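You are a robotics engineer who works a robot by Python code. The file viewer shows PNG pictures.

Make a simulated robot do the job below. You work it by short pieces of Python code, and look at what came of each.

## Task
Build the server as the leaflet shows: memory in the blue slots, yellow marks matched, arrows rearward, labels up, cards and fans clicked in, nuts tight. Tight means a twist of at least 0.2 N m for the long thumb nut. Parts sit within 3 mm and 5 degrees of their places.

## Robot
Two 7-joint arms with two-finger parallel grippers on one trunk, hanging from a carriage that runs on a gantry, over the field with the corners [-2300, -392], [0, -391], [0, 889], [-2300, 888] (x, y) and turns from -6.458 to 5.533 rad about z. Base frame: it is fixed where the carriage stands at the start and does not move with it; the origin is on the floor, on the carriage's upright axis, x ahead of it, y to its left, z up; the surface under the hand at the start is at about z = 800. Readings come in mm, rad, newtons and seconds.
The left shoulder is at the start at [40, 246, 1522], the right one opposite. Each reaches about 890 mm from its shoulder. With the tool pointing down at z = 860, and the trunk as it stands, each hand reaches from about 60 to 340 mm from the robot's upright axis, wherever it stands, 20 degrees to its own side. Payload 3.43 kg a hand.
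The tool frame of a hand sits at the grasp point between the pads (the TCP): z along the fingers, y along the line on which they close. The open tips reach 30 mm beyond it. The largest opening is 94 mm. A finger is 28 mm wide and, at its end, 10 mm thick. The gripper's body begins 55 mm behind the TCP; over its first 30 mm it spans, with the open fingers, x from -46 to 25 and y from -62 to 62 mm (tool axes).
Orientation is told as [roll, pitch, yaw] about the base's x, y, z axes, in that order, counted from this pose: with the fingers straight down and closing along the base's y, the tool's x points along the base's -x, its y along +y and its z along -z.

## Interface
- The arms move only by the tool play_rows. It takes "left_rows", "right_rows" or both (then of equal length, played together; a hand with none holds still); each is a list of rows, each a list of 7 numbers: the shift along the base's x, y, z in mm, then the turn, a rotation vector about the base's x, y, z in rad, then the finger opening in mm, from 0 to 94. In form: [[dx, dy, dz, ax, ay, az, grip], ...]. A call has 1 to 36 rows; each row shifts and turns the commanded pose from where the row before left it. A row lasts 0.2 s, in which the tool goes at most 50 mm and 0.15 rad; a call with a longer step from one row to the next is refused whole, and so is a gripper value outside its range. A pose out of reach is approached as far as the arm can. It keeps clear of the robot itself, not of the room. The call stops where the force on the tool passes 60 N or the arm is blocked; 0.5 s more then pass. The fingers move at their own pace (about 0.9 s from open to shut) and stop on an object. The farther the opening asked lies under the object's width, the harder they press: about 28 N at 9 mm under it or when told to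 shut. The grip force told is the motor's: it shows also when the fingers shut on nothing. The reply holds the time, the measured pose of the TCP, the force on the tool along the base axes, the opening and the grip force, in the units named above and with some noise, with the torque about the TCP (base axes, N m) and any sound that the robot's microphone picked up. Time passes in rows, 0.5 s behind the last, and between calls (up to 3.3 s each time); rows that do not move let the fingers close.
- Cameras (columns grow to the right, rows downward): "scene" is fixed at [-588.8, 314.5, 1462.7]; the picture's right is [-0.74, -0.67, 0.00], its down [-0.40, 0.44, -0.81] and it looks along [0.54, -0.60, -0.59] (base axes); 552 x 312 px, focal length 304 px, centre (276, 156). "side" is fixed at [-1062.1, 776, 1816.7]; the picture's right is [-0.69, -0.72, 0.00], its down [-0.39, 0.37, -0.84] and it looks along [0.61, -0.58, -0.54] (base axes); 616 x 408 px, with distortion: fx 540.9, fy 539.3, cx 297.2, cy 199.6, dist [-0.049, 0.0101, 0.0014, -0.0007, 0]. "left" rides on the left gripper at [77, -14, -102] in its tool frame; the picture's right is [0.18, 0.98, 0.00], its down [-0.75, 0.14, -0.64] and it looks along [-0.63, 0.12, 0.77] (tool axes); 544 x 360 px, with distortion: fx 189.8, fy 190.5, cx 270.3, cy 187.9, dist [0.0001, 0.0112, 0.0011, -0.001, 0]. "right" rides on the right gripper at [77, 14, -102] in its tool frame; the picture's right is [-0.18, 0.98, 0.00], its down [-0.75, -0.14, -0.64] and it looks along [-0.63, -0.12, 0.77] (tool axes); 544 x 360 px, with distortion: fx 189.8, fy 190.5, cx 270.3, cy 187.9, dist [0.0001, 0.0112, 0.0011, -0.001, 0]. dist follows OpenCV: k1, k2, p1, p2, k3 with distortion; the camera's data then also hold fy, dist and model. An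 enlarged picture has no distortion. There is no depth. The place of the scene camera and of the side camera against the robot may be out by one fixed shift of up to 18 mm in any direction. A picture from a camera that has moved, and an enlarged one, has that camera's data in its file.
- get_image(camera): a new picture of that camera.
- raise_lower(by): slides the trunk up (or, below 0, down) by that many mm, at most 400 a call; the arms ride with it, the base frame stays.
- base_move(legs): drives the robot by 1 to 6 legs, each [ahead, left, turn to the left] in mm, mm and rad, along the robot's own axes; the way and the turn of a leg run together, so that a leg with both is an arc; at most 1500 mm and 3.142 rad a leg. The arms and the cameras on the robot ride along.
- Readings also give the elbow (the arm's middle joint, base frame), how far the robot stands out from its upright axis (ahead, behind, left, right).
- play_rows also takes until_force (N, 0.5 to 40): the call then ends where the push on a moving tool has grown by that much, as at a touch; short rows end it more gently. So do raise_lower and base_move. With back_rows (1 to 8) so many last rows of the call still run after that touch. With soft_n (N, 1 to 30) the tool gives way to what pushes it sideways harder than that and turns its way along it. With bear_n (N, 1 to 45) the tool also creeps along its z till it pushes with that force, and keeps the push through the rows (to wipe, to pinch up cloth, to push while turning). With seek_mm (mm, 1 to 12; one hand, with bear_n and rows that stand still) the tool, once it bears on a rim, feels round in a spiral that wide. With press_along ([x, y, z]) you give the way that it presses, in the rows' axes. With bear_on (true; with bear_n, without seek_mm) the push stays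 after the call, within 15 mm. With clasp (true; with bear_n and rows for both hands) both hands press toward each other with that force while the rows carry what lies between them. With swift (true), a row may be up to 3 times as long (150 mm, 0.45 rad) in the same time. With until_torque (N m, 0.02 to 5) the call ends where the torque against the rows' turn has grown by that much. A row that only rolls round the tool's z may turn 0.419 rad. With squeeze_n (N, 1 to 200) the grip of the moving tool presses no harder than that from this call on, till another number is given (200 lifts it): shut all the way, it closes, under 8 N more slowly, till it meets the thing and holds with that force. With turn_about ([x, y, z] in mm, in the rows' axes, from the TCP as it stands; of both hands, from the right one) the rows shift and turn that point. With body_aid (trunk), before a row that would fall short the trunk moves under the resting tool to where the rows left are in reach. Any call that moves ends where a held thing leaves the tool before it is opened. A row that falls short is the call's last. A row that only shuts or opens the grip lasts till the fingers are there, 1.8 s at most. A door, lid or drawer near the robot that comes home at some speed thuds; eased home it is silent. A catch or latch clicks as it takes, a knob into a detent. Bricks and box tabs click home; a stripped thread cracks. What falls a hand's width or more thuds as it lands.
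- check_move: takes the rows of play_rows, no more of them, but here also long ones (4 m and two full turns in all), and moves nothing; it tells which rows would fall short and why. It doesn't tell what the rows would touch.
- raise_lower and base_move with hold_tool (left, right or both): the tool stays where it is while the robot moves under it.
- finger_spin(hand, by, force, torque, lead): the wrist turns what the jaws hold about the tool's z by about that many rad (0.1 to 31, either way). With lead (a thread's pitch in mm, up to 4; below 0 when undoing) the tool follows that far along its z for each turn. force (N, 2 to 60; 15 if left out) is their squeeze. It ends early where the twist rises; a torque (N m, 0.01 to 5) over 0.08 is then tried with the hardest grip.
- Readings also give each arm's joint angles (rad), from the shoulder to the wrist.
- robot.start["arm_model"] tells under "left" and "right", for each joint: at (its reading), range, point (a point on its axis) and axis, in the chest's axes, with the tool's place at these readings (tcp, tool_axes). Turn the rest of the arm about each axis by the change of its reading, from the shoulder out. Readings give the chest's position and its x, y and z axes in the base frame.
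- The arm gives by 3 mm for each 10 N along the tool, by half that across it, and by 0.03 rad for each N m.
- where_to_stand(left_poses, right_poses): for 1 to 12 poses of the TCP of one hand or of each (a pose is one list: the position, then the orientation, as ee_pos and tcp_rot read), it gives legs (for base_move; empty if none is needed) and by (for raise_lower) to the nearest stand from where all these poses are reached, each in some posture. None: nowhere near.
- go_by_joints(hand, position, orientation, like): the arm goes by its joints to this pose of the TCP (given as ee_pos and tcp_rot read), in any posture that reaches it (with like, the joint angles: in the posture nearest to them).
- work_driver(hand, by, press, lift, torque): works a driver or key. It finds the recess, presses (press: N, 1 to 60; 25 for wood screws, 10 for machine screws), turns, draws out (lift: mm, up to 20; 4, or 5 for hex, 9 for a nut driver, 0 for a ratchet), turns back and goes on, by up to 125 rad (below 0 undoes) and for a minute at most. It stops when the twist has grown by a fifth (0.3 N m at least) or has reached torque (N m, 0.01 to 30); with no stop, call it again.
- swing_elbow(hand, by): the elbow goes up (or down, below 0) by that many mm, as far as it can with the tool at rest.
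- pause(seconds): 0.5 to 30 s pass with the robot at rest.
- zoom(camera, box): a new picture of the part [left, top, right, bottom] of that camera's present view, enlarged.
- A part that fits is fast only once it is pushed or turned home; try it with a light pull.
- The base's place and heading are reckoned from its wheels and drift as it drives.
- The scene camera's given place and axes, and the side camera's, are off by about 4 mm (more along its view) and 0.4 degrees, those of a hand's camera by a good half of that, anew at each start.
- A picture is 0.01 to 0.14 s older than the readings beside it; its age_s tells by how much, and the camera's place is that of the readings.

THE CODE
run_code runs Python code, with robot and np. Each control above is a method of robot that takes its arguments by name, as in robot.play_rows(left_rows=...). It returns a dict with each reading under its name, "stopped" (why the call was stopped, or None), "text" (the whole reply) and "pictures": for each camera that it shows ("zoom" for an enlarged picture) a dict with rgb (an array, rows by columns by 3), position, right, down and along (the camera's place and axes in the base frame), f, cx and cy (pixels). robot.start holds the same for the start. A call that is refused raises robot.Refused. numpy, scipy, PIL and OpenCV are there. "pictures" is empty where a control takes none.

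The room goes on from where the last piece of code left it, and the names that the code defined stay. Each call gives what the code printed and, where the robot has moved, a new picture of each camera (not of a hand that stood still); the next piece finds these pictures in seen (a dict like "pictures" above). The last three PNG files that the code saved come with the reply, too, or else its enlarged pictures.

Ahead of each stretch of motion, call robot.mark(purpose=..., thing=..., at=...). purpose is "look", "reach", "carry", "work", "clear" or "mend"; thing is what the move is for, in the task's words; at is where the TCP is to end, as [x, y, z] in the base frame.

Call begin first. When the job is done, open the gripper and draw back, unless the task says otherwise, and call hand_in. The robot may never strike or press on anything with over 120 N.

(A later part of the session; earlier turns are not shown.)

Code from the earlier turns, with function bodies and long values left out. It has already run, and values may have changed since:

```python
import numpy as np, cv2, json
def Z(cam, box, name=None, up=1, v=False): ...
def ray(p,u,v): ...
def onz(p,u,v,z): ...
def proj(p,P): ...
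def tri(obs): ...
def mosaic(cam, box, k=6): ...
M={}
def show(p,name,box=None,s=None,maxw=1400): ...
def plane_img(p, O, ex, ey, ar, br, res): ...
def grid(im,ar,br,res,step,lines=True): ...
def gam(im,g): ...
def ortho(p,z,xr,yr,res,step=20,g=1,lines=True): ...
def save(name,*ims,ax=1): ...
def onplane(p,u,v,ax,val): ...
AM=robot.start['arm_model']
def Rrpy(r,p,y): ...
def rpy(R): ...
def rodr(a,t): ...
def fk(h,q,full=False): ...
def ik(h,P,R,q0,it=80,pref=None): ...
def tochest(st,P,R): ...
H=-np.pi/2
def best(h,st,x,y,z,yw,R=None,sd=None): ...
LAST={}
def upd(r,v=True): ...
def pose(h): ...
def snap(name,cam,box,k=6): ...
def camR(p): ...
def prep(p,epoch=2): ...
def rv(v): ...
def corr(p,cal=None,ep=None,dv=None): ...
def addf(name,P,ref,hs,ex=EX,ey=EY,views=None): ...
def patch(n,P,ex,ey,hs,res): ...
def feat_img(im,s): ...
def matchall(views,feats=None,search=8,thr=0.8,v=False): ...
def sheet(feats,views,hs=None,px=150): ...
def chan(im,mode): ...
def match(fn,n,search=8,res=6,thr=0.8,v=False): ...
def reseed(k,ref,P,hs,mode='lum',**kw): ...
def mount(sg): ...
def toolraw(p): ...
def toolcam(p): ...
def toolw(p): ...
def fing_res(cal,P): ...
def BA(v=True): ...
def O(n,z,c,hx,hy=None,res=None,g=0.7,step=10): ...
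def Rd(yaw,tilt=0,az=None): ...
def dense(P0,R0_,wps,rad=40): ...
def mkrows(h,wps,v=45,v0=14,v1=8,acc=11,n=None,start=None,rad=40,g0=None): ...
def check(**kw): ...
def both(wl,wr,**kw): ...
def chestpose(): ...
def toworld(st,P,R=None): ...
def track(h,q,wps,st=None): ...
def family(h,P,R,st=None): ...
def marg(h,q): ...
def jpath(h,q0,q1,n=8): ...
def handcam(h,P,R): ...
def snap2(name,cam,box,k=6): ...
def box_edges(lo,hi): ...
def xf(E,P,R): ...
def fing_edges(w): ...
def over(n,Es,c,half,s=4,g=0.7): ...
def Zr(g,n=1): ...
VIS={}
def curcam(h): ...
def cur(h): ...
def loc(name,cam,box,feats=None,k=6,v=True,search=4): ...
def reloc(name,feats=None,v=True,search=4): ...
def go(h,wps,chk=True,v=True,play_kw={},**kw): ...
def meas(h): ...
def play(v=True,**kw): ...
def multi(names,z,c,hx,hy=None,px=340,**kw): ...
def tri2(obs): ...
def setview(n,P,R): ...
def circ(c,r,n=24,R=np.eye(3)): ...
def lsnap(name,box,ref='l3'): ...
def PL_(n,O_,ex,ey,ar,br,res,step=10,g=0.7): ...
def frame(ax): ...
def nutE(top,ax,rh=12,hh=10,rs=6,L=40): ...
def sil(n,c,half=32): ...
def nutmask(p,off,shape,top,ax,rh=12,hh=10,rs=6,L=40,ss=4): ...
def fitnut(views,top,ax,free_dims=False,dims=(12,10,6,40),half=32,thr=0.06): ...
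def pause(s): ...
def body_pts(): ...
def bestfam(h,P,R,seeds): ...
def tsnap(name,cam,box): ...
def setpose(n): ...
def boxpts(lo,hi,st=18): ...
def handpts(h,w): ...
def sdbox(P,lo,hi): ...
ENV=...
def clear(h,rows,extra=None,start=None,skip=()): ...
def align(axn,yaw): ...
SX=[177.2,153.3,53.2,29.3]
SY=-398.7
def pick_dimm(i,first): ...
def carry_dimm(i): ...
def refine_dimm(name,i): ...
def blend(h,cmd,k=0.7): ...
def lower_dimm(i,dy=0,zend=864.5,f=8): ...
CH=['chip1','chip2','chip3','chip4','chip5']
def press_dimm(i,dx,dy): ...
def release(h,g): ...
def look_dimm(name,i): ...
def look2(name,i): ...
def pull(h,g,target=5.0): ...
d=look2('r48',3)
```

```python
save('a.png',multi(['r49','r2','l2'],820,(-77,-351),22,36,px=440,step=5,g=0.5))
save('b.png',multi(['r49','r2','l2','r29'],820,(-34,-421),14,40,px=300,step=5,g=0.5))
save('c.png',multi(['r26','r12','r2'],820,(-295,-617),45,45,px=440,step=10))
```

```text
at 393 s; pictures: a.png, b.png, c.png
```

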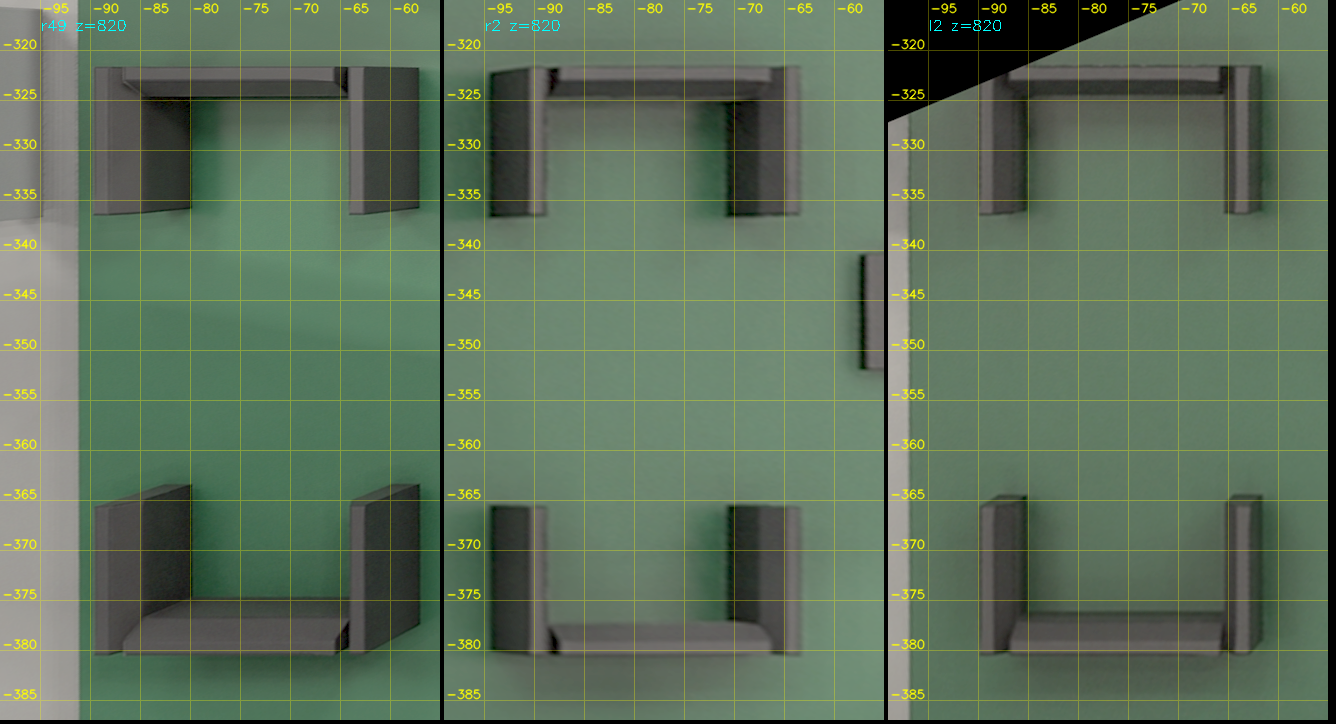

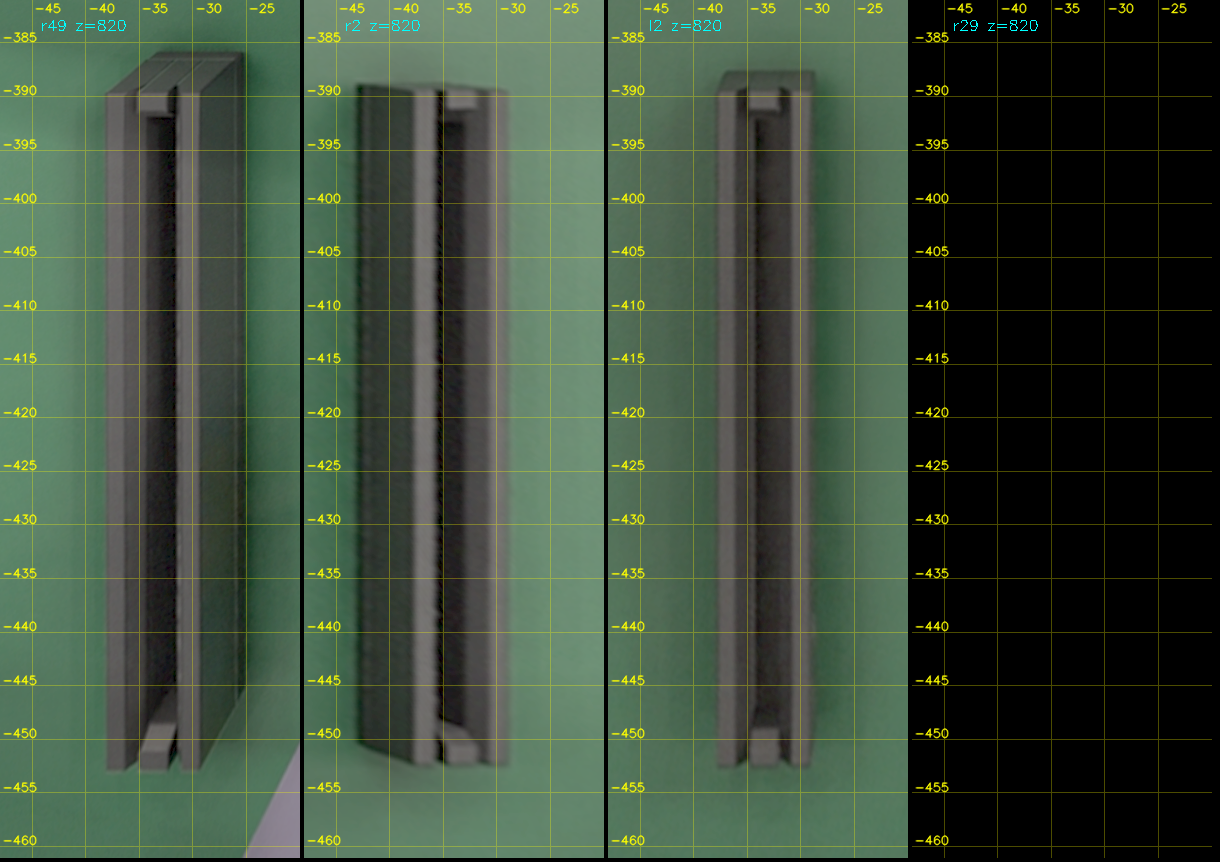

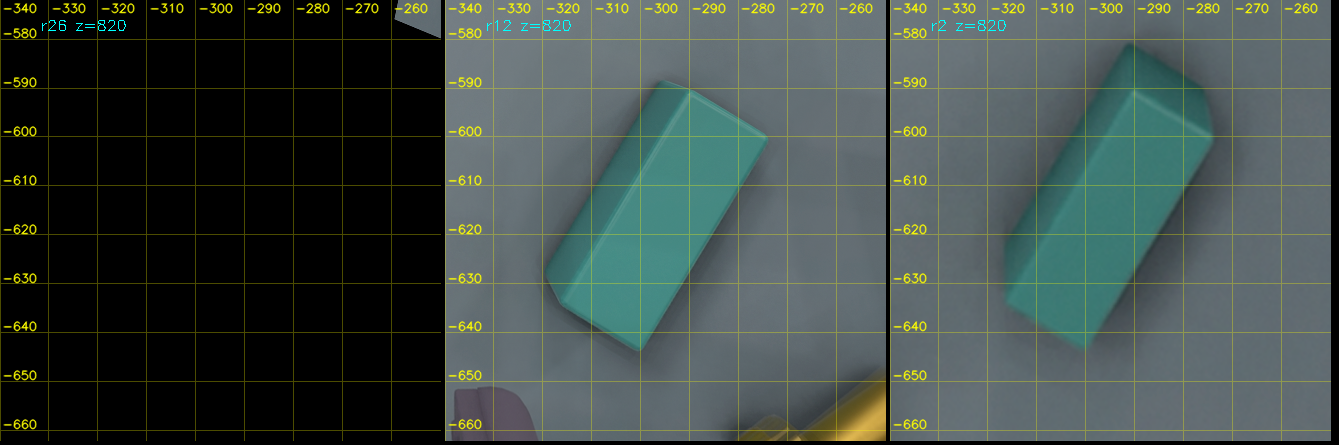

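```python
Ol=np.array([0,-553,928.3]); exl=np.array([-1.,0,0]); eyl=np.array([0,-0.485,0.8745])
for n in ['r0','l0','l1','r1','sc0','sd0','r2','l2','l17','rf0','lf0']:
    p=M[n]; uv=proj(p,[Ol+exl*a+eyl*b for a in(-252,178) for b in(-52,262)]); d=np.linalg.norm(Ol+eyl*100-p['position'])
    print(n,p['rgb'].shape,uv.round().tolist(),'px/mm',round(p['f']/d,2))
save('a.png',gam(plane_img(M['sd0'],Ol,exl,eyl,(-255,180),(-55,265),3),0.8))
save('b.png',gam(plane_img(M['sc0'],Ol,exl,eyl,(-255,180),(-55,265),3),0.8))
save('c.png',gam(plane_img(M['r0'],Ol,exl,eyl,(-255,180),(-55,265),3),0.8))
```

```text
r0 (1190, 2377, 3) [[666.0, 165.0], [-2352.0, 599.0], [-15534.0, -41265.0], [3621.0, 3457.0]] px/mm 2.66
l0 (1069, 1693, 3) [[-3066.0, -1770.0], [7059.0, 2211.0], [4037.0, 5228.0], [3039.0, 2391.0]] px/mm 1.82
l1 (1191, 2654, 3) [[1553.0, 1300.0], [1519.0, 2607.0], [114.0, 853.0], [-1032.0, 2691.0]] px/mm 3.68
r1 (1160, 2231, 3) [[2213.0, 850.0], [2808.0, 1876.0], [1022.0, 824.0], [1164.0, 1865.0]] px/mm 2.41
sc0 (1453, 2102, 3) [[851.0, 186.0], [998.0, -262.0], [1380.0, 407.0], [1599.0, -132.0]] px/mm 1.56
sd0 (1301, 2099, 3) [[872.0, 205.0], [1053.0, -270.0], [1414.0, 459.0], [1641.0, -80.0]] px/mm 1.69
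r2 (1160, 2231, 3) [[2208.0, 854.0], [2799.0, 1880.0], [1021.0, 826.0], [1160.0, 1866.0]] px/mm 2.41
l2 (1191, 2654, 3) [[1548.0, 1303.0], [1510.0, 2605.0], [112.0, 855.0], [-1032.0, 2685.0]] px/mm 3.67
l17 (1279, 2260, 3) [[2066.0, 1240.0], [2365.0, 2980.0], [486.0, 964.0], [-382.0, 2865.0]] px/mm 4.14
rf0 (777, 1910, 3) [[264.0, -543.0], [-2725.0, -112.0], [-14872.0, -39524.0], [3220.0, 2762.0]] px/mm 2.66
lf0 (777, 1851, 3) [[-3760.0, -2523.0], [6378.0, 1486.0], [3396.0, 4475.0], [2414.0, 1674.0]] px/mm 1.82
at 393 s; pictures: a.png, b.png, c.png
```

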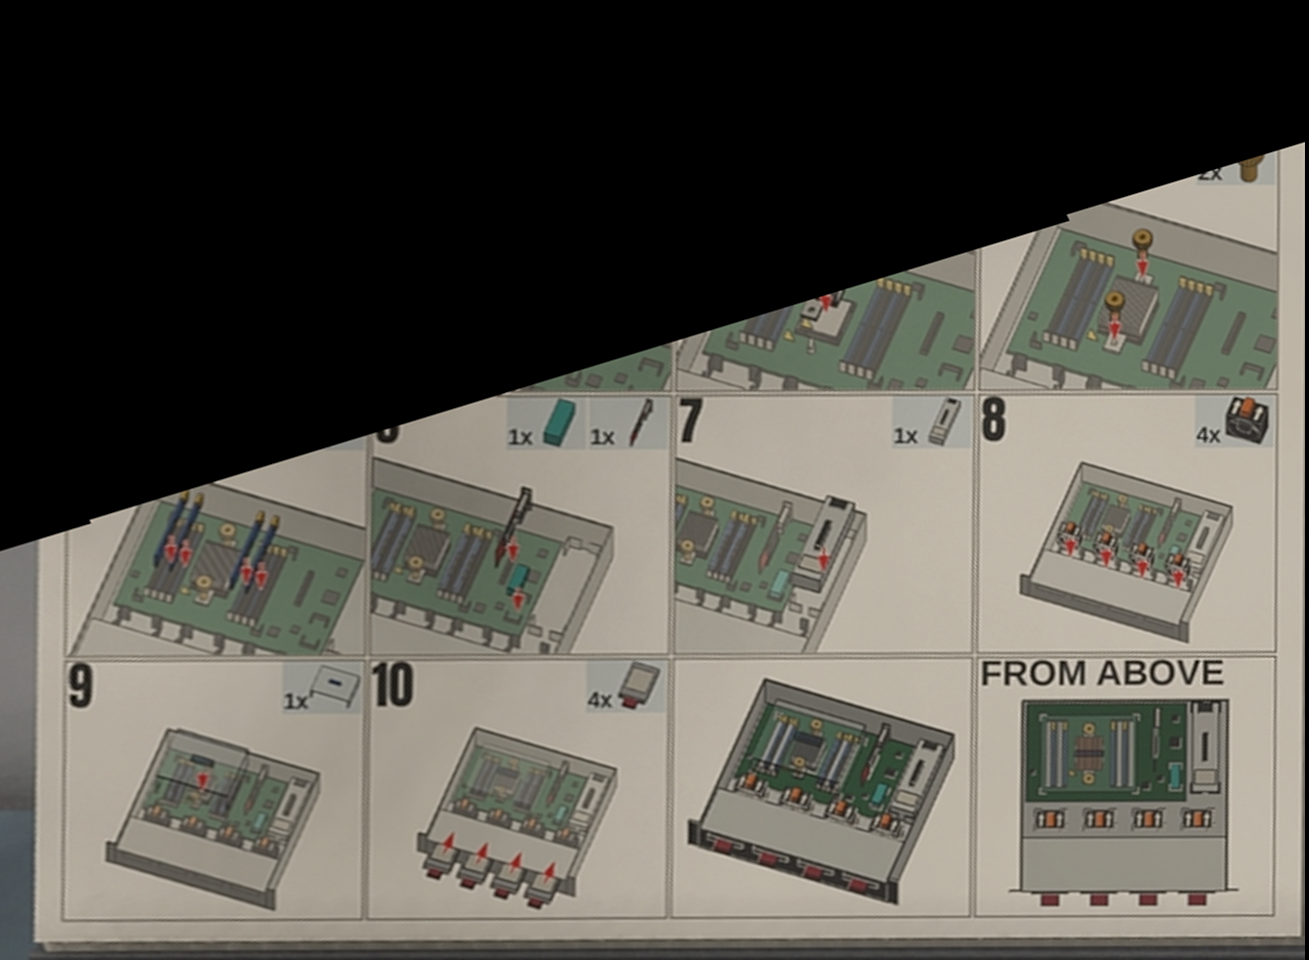

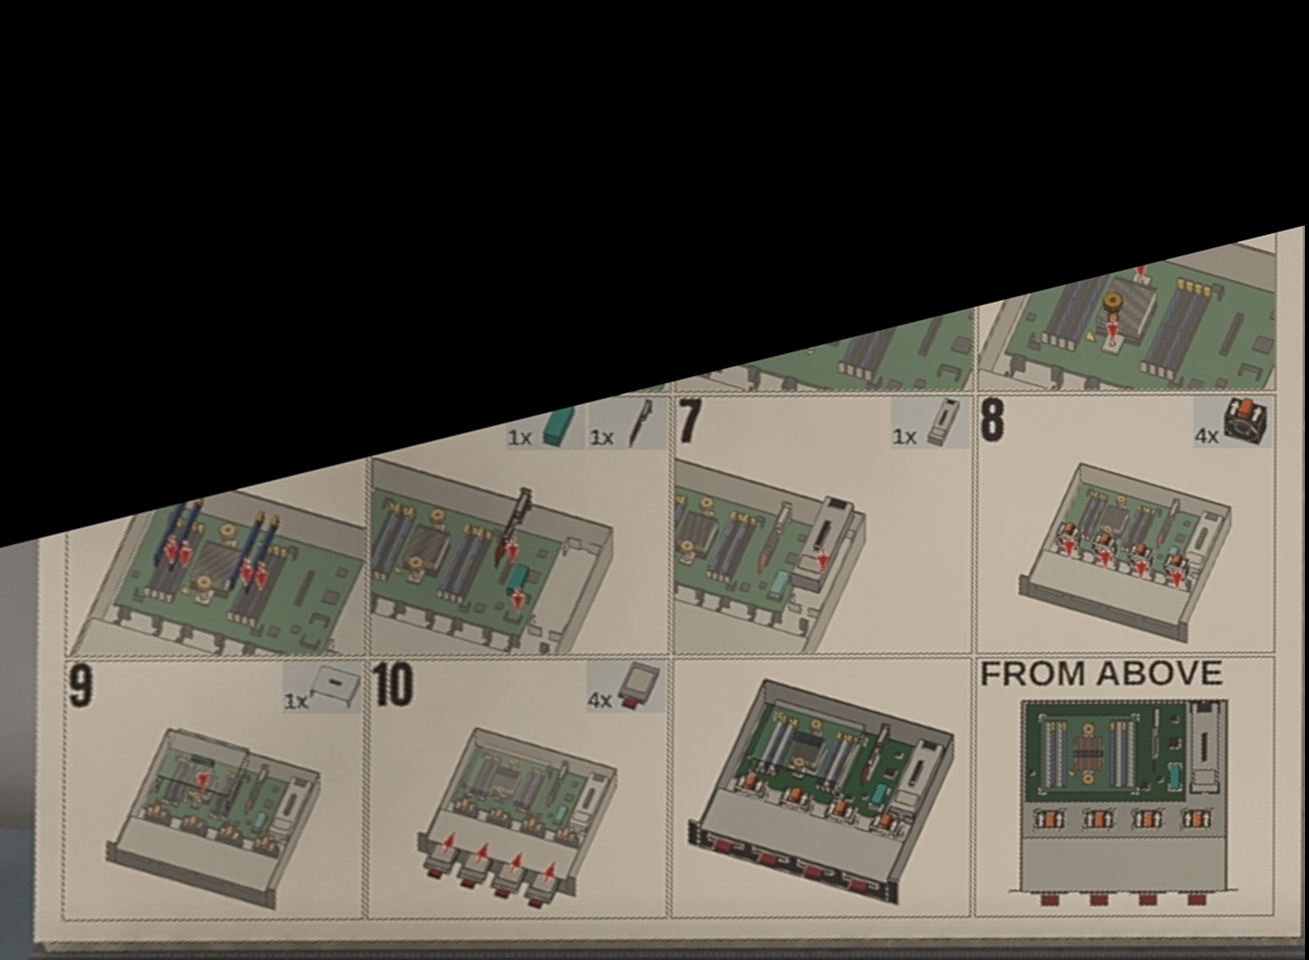

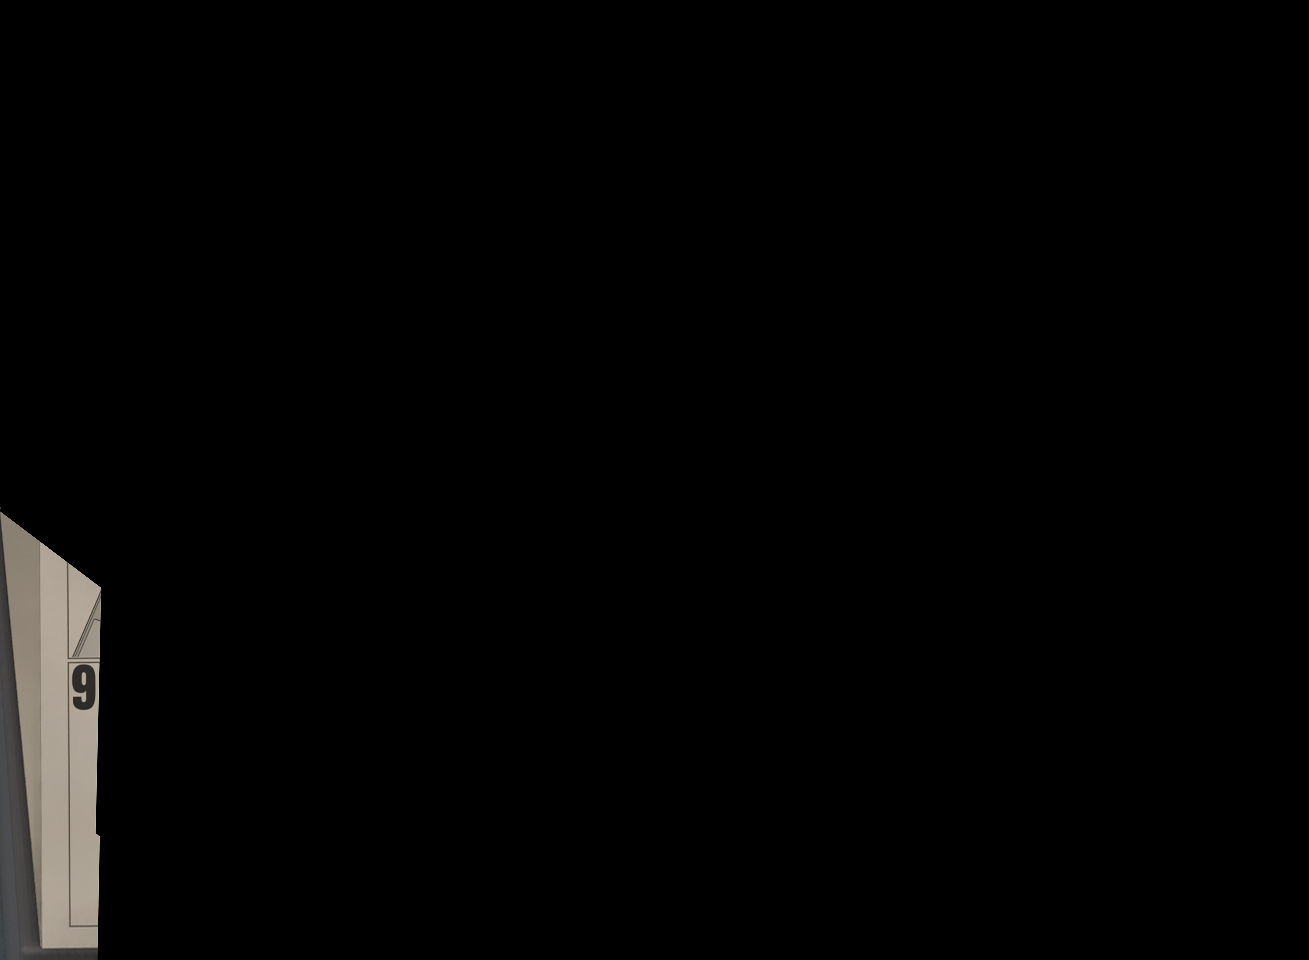

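```python
save('a.png',multi(['r2','r46'],821,(-415,-350),95,85,px=680))
save('b.png',multi(['sc0','sd0'],821,(-415,-350),95,85,px=680))
save('c.png',multi(['r45','r42','r3'],821,(-415,-350),95,85,px=460))
```

```text
at 393 s; pictures: a.png, b.png, c.png
```

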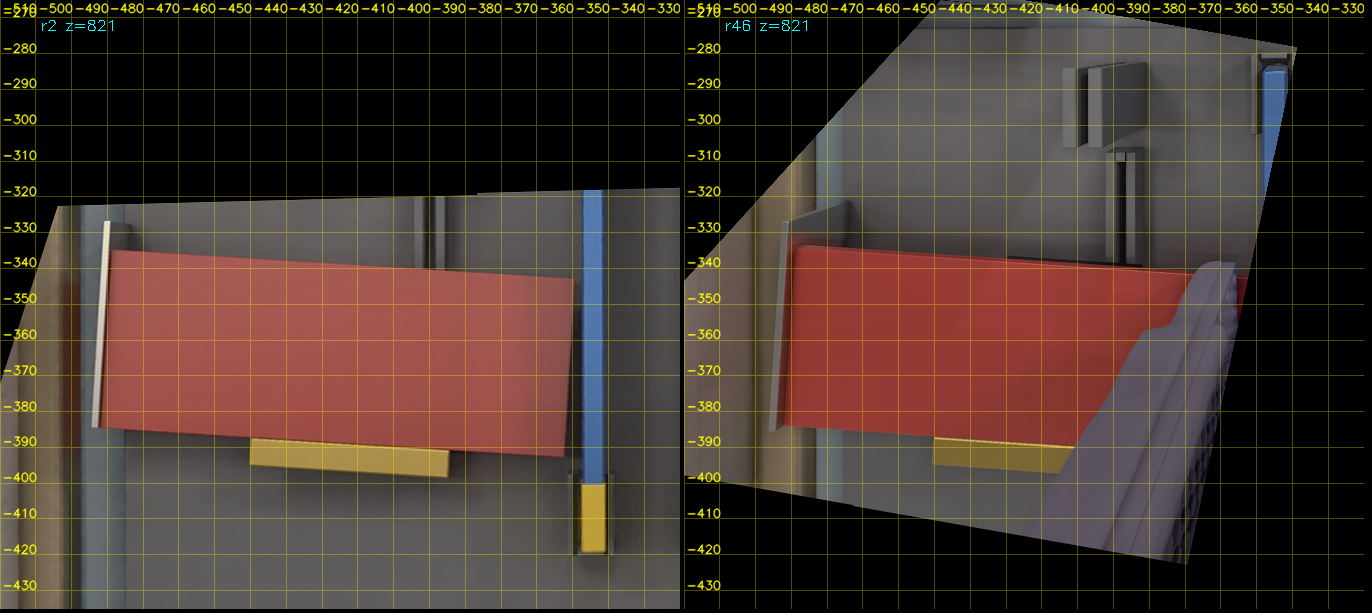

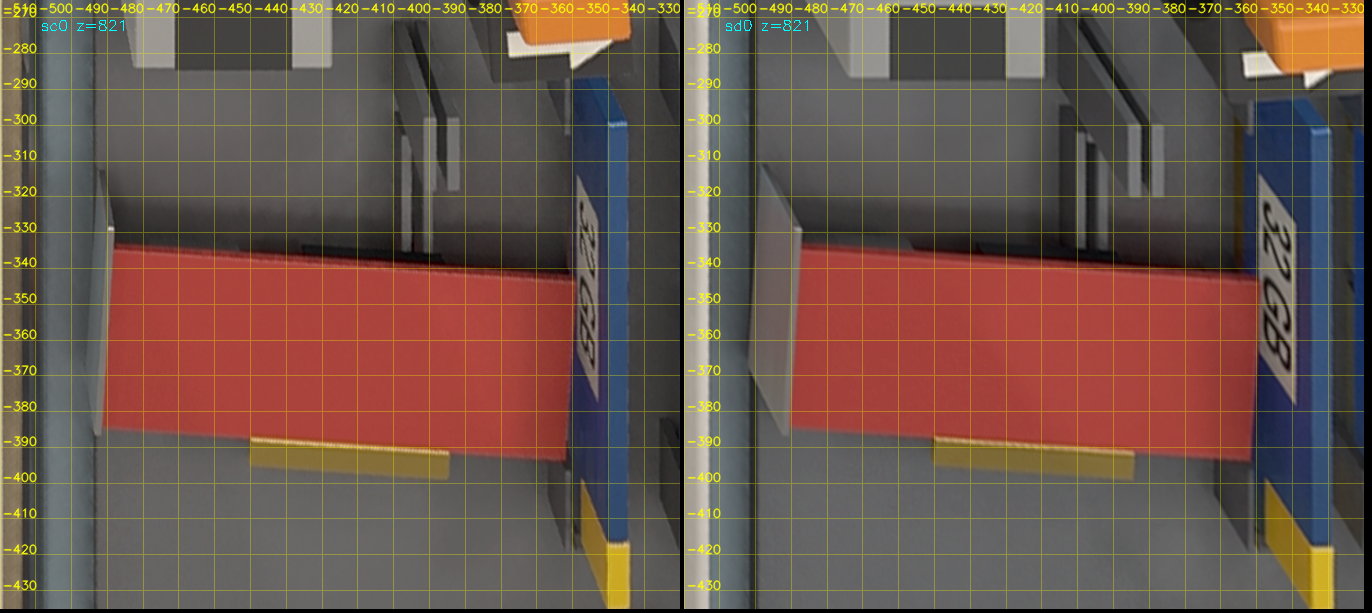

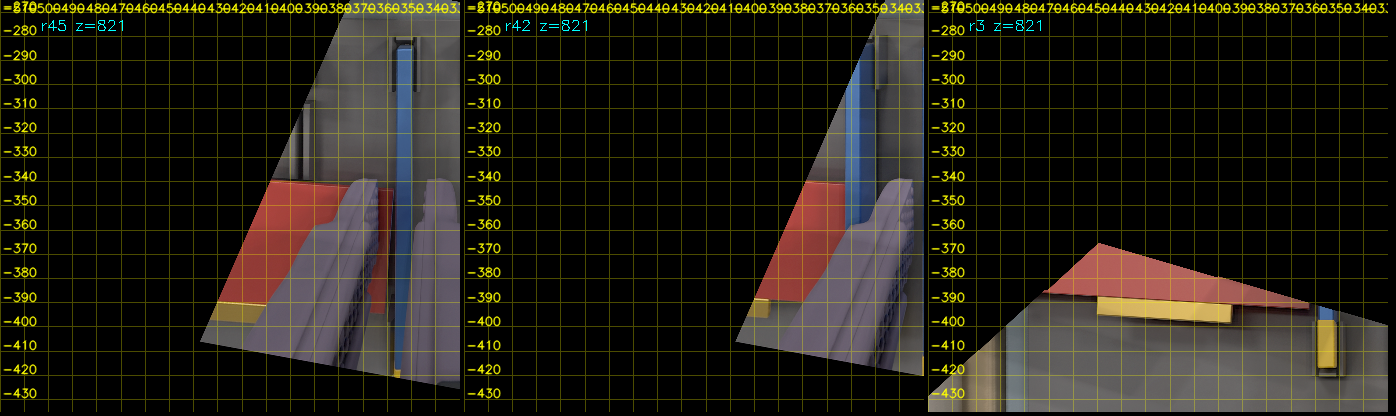

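```python
ENV.pop('dimms',None)
ENV['d4']=((26,-466,812),(32.5,-332,845))
ENV['dholder']=((-352,-425,800),(-238,-278,822))
BP=np.array([-295.0,-617.0,841.0]); BY=np.radians(59.2-180)
P,R=cur('right'); q=np.array(LAST['right_joint angles'])
w1=[((P[0],P[1],935),Rd(H),14),((-235,-440,950),Rd(H-0.2),36),((BP[0],BP[1],905),Rd(BY),36),(BP,Rd(BY),36)]
q1,mm,tr=track('right',q,w1); print(q1,mm, AM['right']['range'])
rows=mkrows('right',w1,g0=14); print(len(rows)); clear('right',rows); check(right_rows=rows)
w2=[((BP[0],BP[1],925),Rd(BY)),((-245,-440,955),Rd(H-0.1)),((-76.3,-351,950),Rd(H)),((-76.3,-351,851),Rd(H))]
q2,mm,tr=track('right',q1,w2); print(q2,mm)
```

```text
[ 0.57  0.56 -0.95  0.68 -0.88 -0.43  2.01] [1.41 0.65 1.27 0.64 0.14 0.97 0.41] [[-1.15192, 2.96706], [-0.40143, 2.56563], [-2.56563, 2.56563], [0.03491, 2.51327], [-1.46608, 1.46608], [-2.00713, 2.00713], [-3.00197, 3.00197]]
17
right clear: {'table': (9, 17), 'wallR': (30, 7), 'heatsink': (28, 1), 'd3': (3, 1), 'd4': (3, 1), 'leaflet': (35, 17)}
check: every row is in reach
[ 0.29  0.54 -1.3   1.53 -0.77 -0.94  2.18] [1.4  0.94 1.27 0.64 0.18 0.96 0.43]
at 393 s; pictures: scene, side
```

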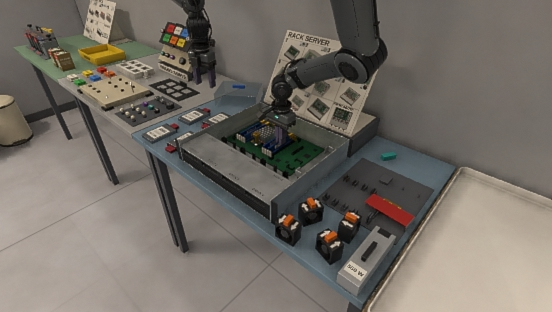

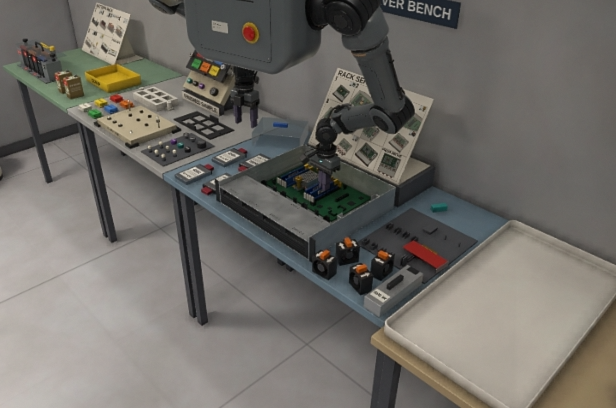

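```python
robot.mark(purpose='clear',thing='memory module 4',at=[29,-399,935])
release('right',14)
P,R=cur('right')
robot.mark(purpose='reach',thing='battery',at=BP.tolist())
w1=[((P[0],P[1],935),Rd(H),14),((-235,-440,950),Rd(H-0.2),36),((BP[0],BP[1],915),Rd(BY),36),((BP[0],BP[1],866),Rd(BY),36)]
go('right',w1)
snap2('r50','right',[150,20,400,240]); setview('r50',*cur('right'))
bE=xf(box_edges((-25.5,-9.5,-18),(25.5,9.5,0)),np.array([-295,-617,820.]),rv([0,0,np.radians(59.2)]))
save('a.png',over('r50',[bE],np.array([-295,-617,820.]),50,None),O('r50',820,(-295,-617),45,45))
```

```text
released [  28.92 -399.16  863.33] [  28.92 -400.59  860.55] 14.0 [0.1, 0.9, -0.9]
t 398.6 stopped: None
  > right joints allow a turn about the tool's z of: [5.061, -6.109]
  > stops so far: 1
  right [-293.  -617.4  865.2] rpy [-0.008, -0.003, -2.103] F [0.5, 0.1, -0.3] T [0.01, 0.01, 0.01] w 36.2 gf 0.0 
     q [0.541, 0.614, -0.887, 0.833, -0.948, -0.51, 2.073]
  est right [-295. -617.  866.] [0.0, 0.0, -2.108] commanded (measured differs by [1.7 1.5 2.2])
at 399 s; pictures: scene, right, side, a.png
```

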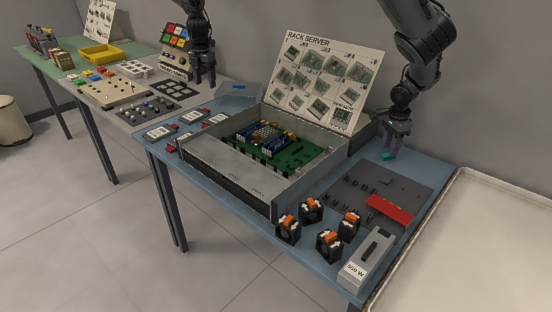

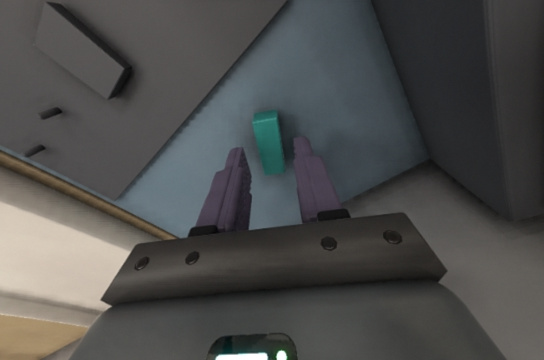

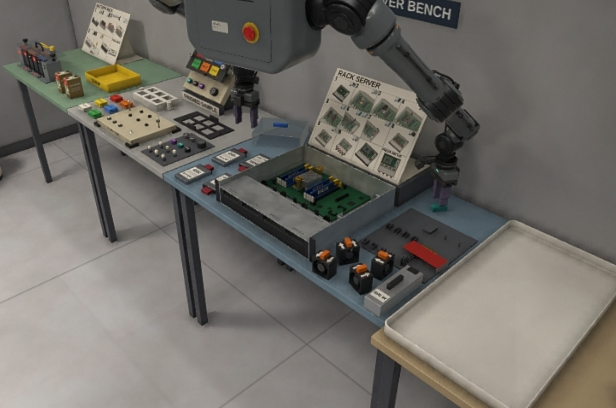

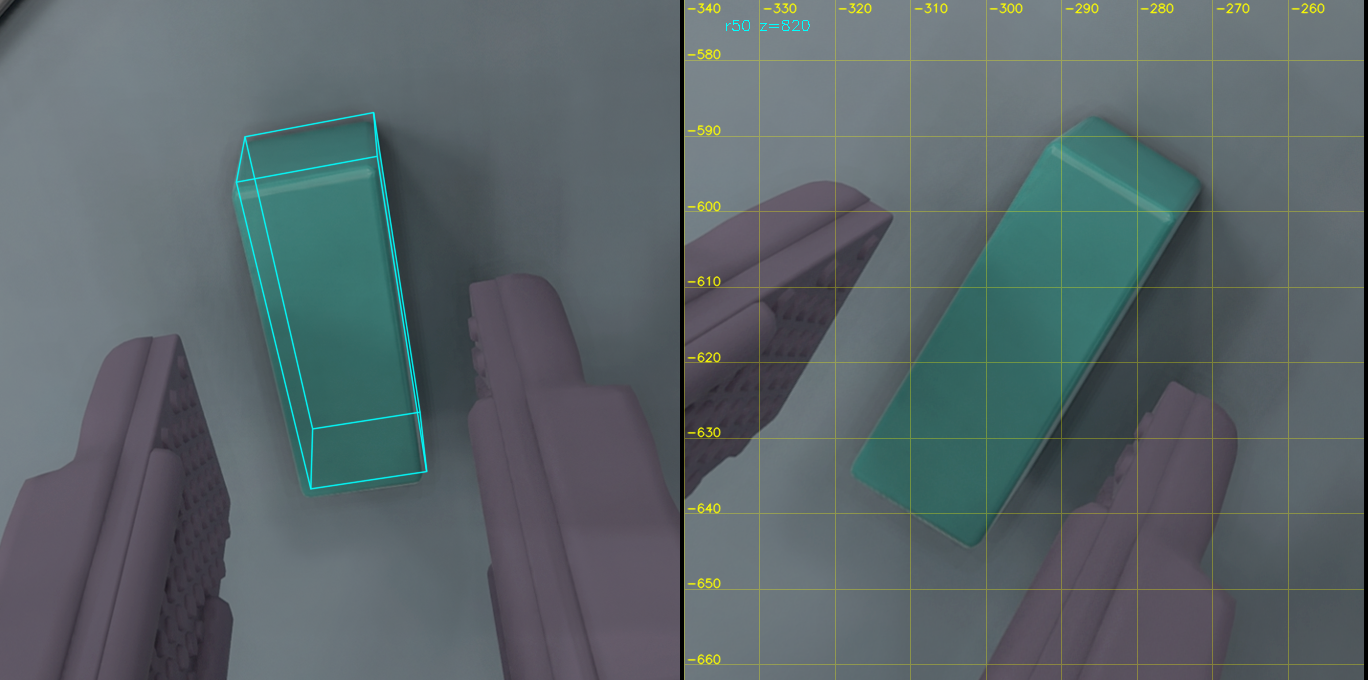

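```python
P,R=cur('right'); VIS['right']=(LAST['clock'],(P+[1.5,0.9,0],R))
rows=mkrows('right',[(BP,Rd(BY),30)],v=10,v0=8,v1=5)+Zr(0)
play(right_rows=rows)
T=tsnap('r51','right',[150,20,400,240])
bT=box_edges((-25.3,-9.4,21),(25.3,9.4,39))
save('a.png',over('r51T',[bT,fing_edges(LAST['right_grip_width'])],np.array([0,0,25.]),42,None),PL_('r51T',[0,0,21],[0,1,0],[1,0,0],(-20,20),(-35,35),9,5))
```

```text
t 400.4 stopped: None
  > right joints allow a turn about the tool's z of: [5.061, -6.109]
  > stops so far: 1
  right [-292.6 -618.8  839.4] rpy [-0.01, -0.003, -2.112] F [0.1, 0.3, 0.5] T [-0.01, 0.04, -0.04] w 18.9 gf 27.7 
     q [0.565, 0.539, -0.908, 0.658, -0.873, -0.459, 1.979]
  est right [-295. -617.  841.] [0.0, 0.0, -2.108] commanded (measured differs by [ 1.  -0.9 -1.3])
at 400 s; pictures: scene, right, side, a.png
```

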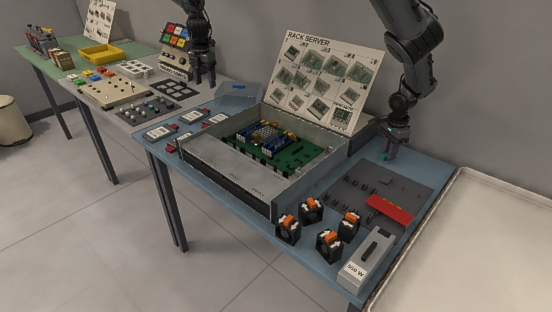

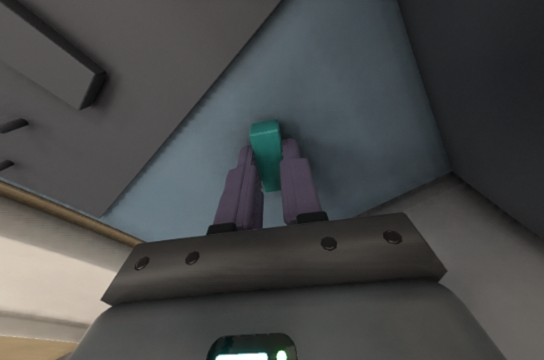

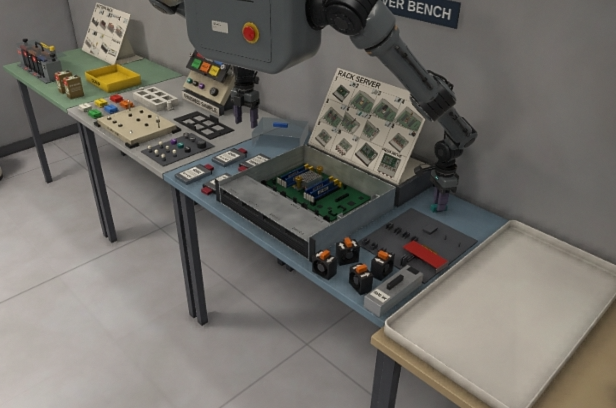

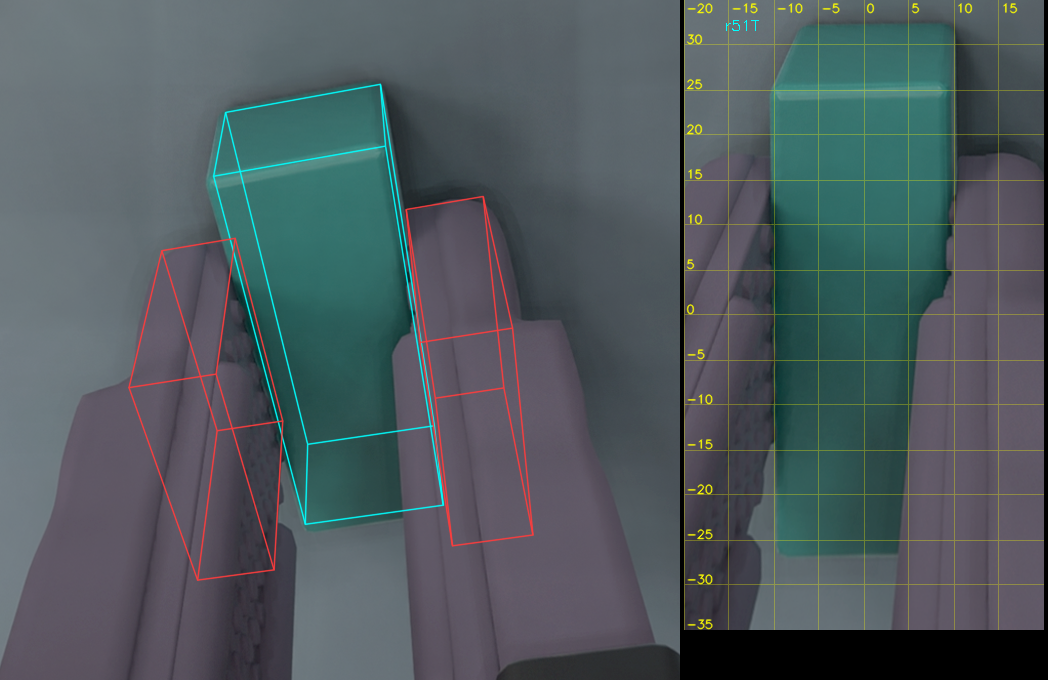

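```python
BT=np.array([-76.1,-350.4,850.7]); bT=box_edges((-26.6,-10.2,21),(25.3,9.8,39))
robot.mark(purpose='carry',thing='battery',at=BT.tolist())
w2=[((BP[0],BP[1],925),Rd(BY)),((-250,-430,960),Rd(H-0.1)),((BT[0],BT[1],955),Rd(H)),((BT[0]-0.5,BT[1],865),Rd(H))]
rows=mkrows('right',w2,v1=6); clear('right',rows,extra=boxpts((-26,-10,21),(26,10,39)))
go('right',w2,v1=6)
loc('r52','right',[130,0,470,230],feats=CH)
P,R=cur('right'); hE=box_edges((-86.6,-377.4,811.7),(-66,-324.7,820))
save('a.png',over('r52',[xf(bT,P,R),hE],np.array([-76.3,-345,825.]),42,None))
print(P+R@[-0.65,-0.2,39])
```

```text
right clear: {'table': (14, 1), 'wallR': (33, 9), 'leaflet': (38, 1)}
t 404.0 stopped: None
  > right joints allow a turn about the tool's z of: [3.142, -6.109]
  > stops so far: 1
  right [ -75.1 -351.7  864.5] rpy [-0.008, -0.001, -1.568] F [-0.1, -0.1, -0.7] T [-0.02, -0.02, 0.0] w 19.1 gf 27.9 
     q [0.279, 0.546, -1.257, 1.58, -0.833, -0.979, 2.218]
  est right [ -76.6 -350.4  865. ] [0.0, 0.0, -1.571] commanded (measured differs by [-0.6  0.4  1.3])
r52 dv [-0.62  0.25  0.27  1.06  1.07  2.24] [('chip3', 0.05), ('chip4', 0.03)]
r52 tool [ -77.33 -351.54  864.33] rpy mrad [   -8.05    -1.9  -1570.68] raw [ -76.78 -351.87  864.13] ee [ -75.1 -351.7  864.5]
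[ -77.84 -352.27  825.33]
at 404 s; pictures: scene, right, side, a.png
```

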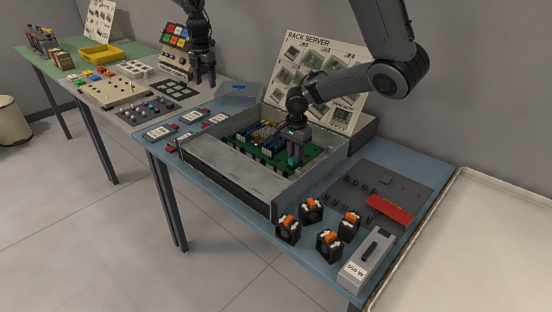

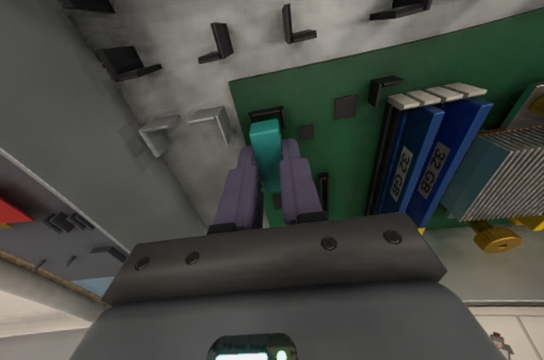

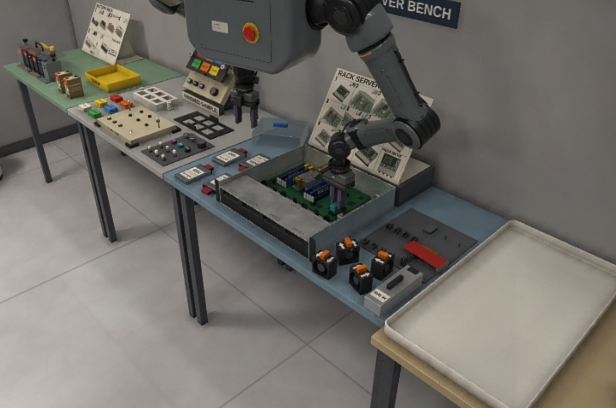

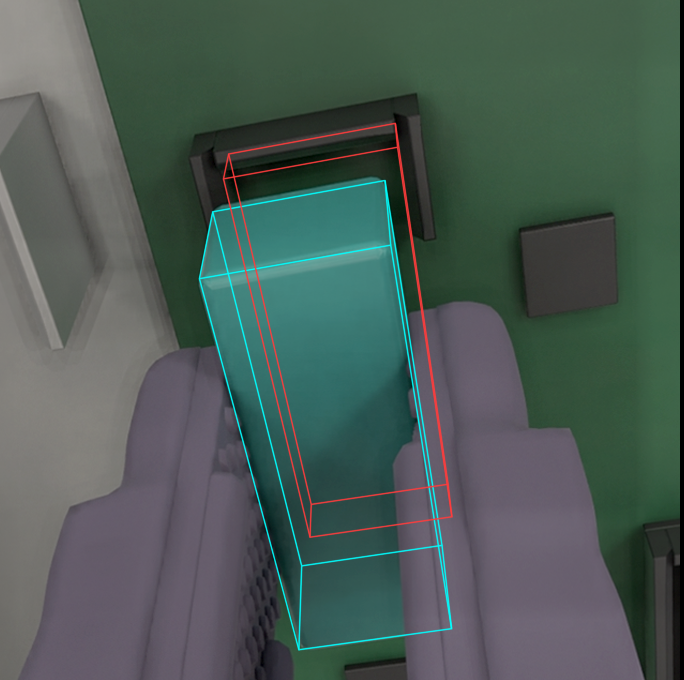

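```python
loc('r52w','right',[0,0,544,260],feats=CH,v=False)
rows=[[1.3,1.1,-3,0,0,0,0]]+[[0,0,-2,0,0,0,0]]*7
play(right_rows=rows,until_force=7)
loc('r53','right',[130,0,470,230],feats=CH)
P,R=cur('right')
save('a.png',over('r53',[xf(bT,P,R),hE],np.array([-76.3,-345,825.]),42,None))
print(P+R@[-0.65,-0.2,39])
```

```text
t 406.4 stopped: stopped in row 8 (right hand): the force on the tool changed by as much as was asked; the commanded pose now lies on the row's line, as far along as the tool got
  > right joints allow a turn about the tool's z of: [3.142, -6.109]
  > stops so far: 1
  > stopped in row 8 (right hand): the force on the tool changed by as much as was asked; the commanded pose now lies on the row's line, as far along as the tool got
  right [ -74.4 -351.7  849.7] rpy [-0.008, -0.003, -1.572] F [-0.6, -2.9, -0.2] T [-0.1, 0.02, 0.01] w 19.1 gf 28.1 
     q [0.281, 0.529, -1.286, 1.529, -0.764, -0.958, 2.169]
  est right [ -75.62 -351.73  849.51] [-0.009, -0.004, -1.571] measured
r53 dv [-2.31  1.05  1.04  1.2   0.32 -2.08] [('chip3', 0.21), ('chip4', 0.14)]
r53 tool [ -76.56 -351.14  850.16] rpy mrad [   -8.5     -3.77 -1570.66] raw [ -74.06 -352.34  849.2 ] ee [ -74.4 -351.7  849.7]
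[ -77.09 -351.94  811.17]
at 406 s; pictures: scene, right, side, a.png
```

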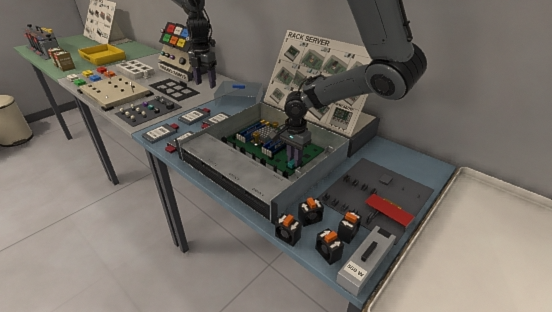

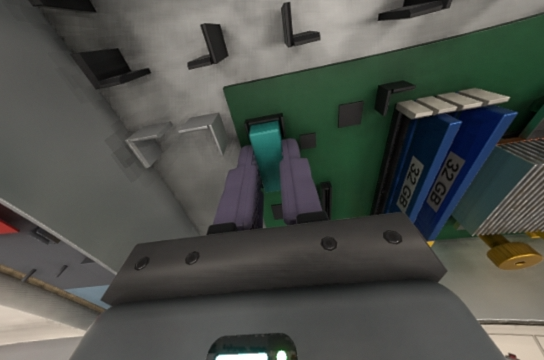

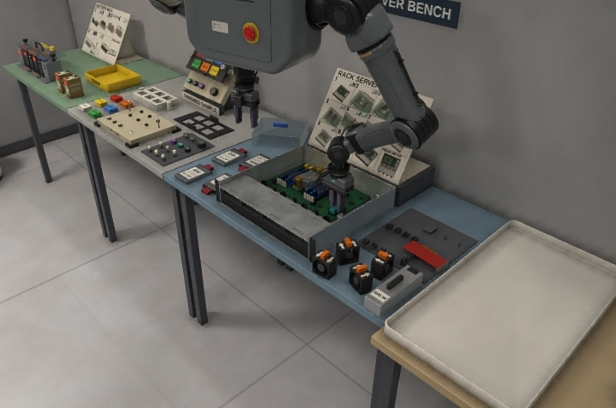

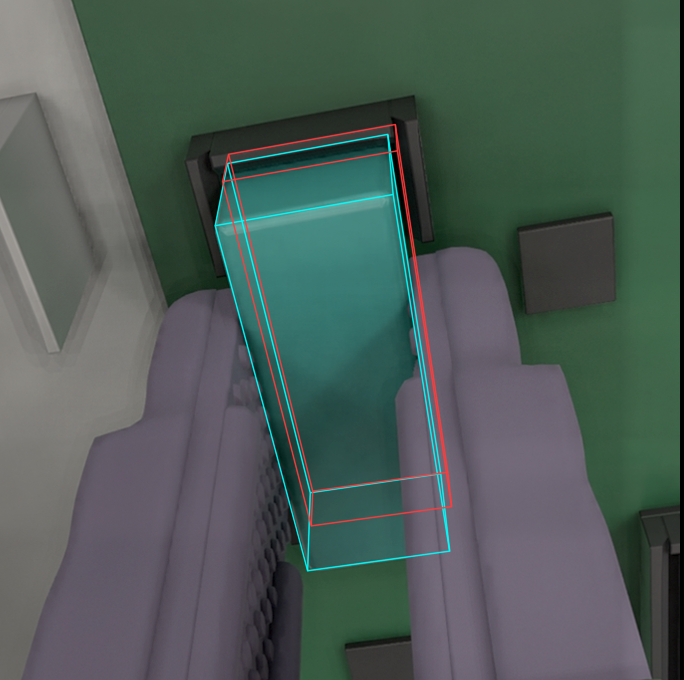

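```python
u=np.array([np.cos(-0.0635),np.sin(-0.0635),0]); CC=np.array([-415.9,-363.8,821.0])   # card: centre of the solder side
qr=np.array(LAST['right_joint angles']); ql=np.array(LAST['left_joint angles']); print(cur('left'),ql)
Pr,Rr=cur('right')
def Rh(phi,yup,tilt=0):
    z=np.array([np.cos(phi),np.sin(phi),0]); y=np.array([0,0,1.0*yup]); R=np.stack([np.cross(y,z),y,z],1)
    return rv(np.cross([0,0,1],z)*tilt)@R
for off,nm in((50,'free'),(-45,'bracket')):
  for yaw,yup in((-0.0635,1),(-0.0635-np.pi,-1)):
    G=CC+u*off+[0,0,24]
    w=[((Pr[0],Pr[1],935),Rd(H)),((-230,-355,950),Rd((H+yaw)/2)),((G[0],G[1],920),Rd(yaw)),(G,Rd(yaw))]
    q1,mm,_=track('right',qr,w); print(nm,round(yaw,2),'pick',q1,mm.min().round(2))
    for phi in(-1.2,-0.9,-0.6,-0.3,0.0):
        w=[((G[0],G[1],930),Rd(yaw)),((-90,-380,970),Rh(phi,yup))]
        q2,mm,_=track('right',q1,w); print('    phi',phi,q2,mm.min().round(2),mm.argmin()+1)
```

```text
(array([ 387.16, -351.68,  999.18]), array([[ 0.24, -0.97,  0.01],
       [-0.97, -0.24, -0.01],
       [ 0.01, -0.01, -1.  ]])) [ 1.07  1.07 -1.83  1.88 -0.94 -0.43 -0.84]
free -0.06 pick [ 0.24  1.11 -1.41  1.56 -0.43 -0.44  0.38] 0.26
    phi -1.2 [-0.44  0.34 -0.9   1.37  0.98  0.59  2.06] 0.48 5
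    phi -0.9 [-0.42  0.51 -0.89  1.44  0.7   0.67  2.01] 0.65 4
    phi -0.6 [-0.36  0.64 -0.86  1.46  0.35  0.77  1.93] 0.65 4
    phi -0.3 [-0.24  0.72 -0.83  1.42 -0.06  0.87  1.78] 0.65 4
    phi 0.0 [-0.03  0.73 -0.89  1.3  -0.55  0.96  1.54] 0.66 4
free -3.21 pick [-0.23  1.   -0.72  1.55 -0.57 -0.54  3.25] -0.43
    phi -1.2 [-0.7   0.03 -0.22  1.48  0.04  0.78  4.62] -1.61 7
    phi -0.9 [-0.65  0.2  -0.21  1.49 -0.25  0.75  4.57] -1.57 7
    phi -0.6 [-0.55  0.34 -0.21  1.44 -0.55  0.74  4.51] -1.51 7
    phi -0.3 [-0.37  0.45 -0.26  1.32 -0.88  0.74  4.4 ] -1.4 7
    phi 0.0 [-0.11  0.5  -0.4   1.11 -1.23  0.74  4.21] -1.21 7
bracket -0.06 pick [ 0.18  1.21 -1.41  1.44 -0.34 -0.23  0.29] 0.26
    phi -1.2 [-0.42  0.35 -0.94  1.36  1.02  0.57  2.08] 0.45 5
    phi -0.9 [-0.4   0.52 -0.92  1.44  0.73  0.66  2.03] 0.74 5
    phi -0.6 [-0.35  0.65 -0.88  1.46  0.37  0.77  1.94] 0.77 4
    phi -0.3 [-0.24  0.72 -0.84  1.42 -0.06  0.87  1.79] 0.77 4
    phi 0.0 [-0.03  0.73 -0.88  1.3  -0.55  0.96  1.54] 0.7 5
bracket -3.21 pick [-0.28  1.11 -0.73  1.42 -0.5  -0.31  3.2 ] -0.37
    phi -1.2 [-0.68  0.09 -0.32  1.48  0.2   0.77  4.72] -1.72 7
    phi -0.9 [-0.64  0.25 -0.3   1.49 -0.1   0.75  4.66] -1.66 7
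    phi -0.6 [-0.54  0.39 -0.28  1.45 -0.44  0.76  4.58] -1.58 7
    phi -0.3 [-0.37  0.49 -0.32  1.34 -0.79  0.77  4.45] -1.45 7
    phi 0.0 [-0.11  0.53 -0.45  1.14 -1.17  0.77  4.26] -1.26 7
at 406 s; pictures: none, as the robot has not moved
```

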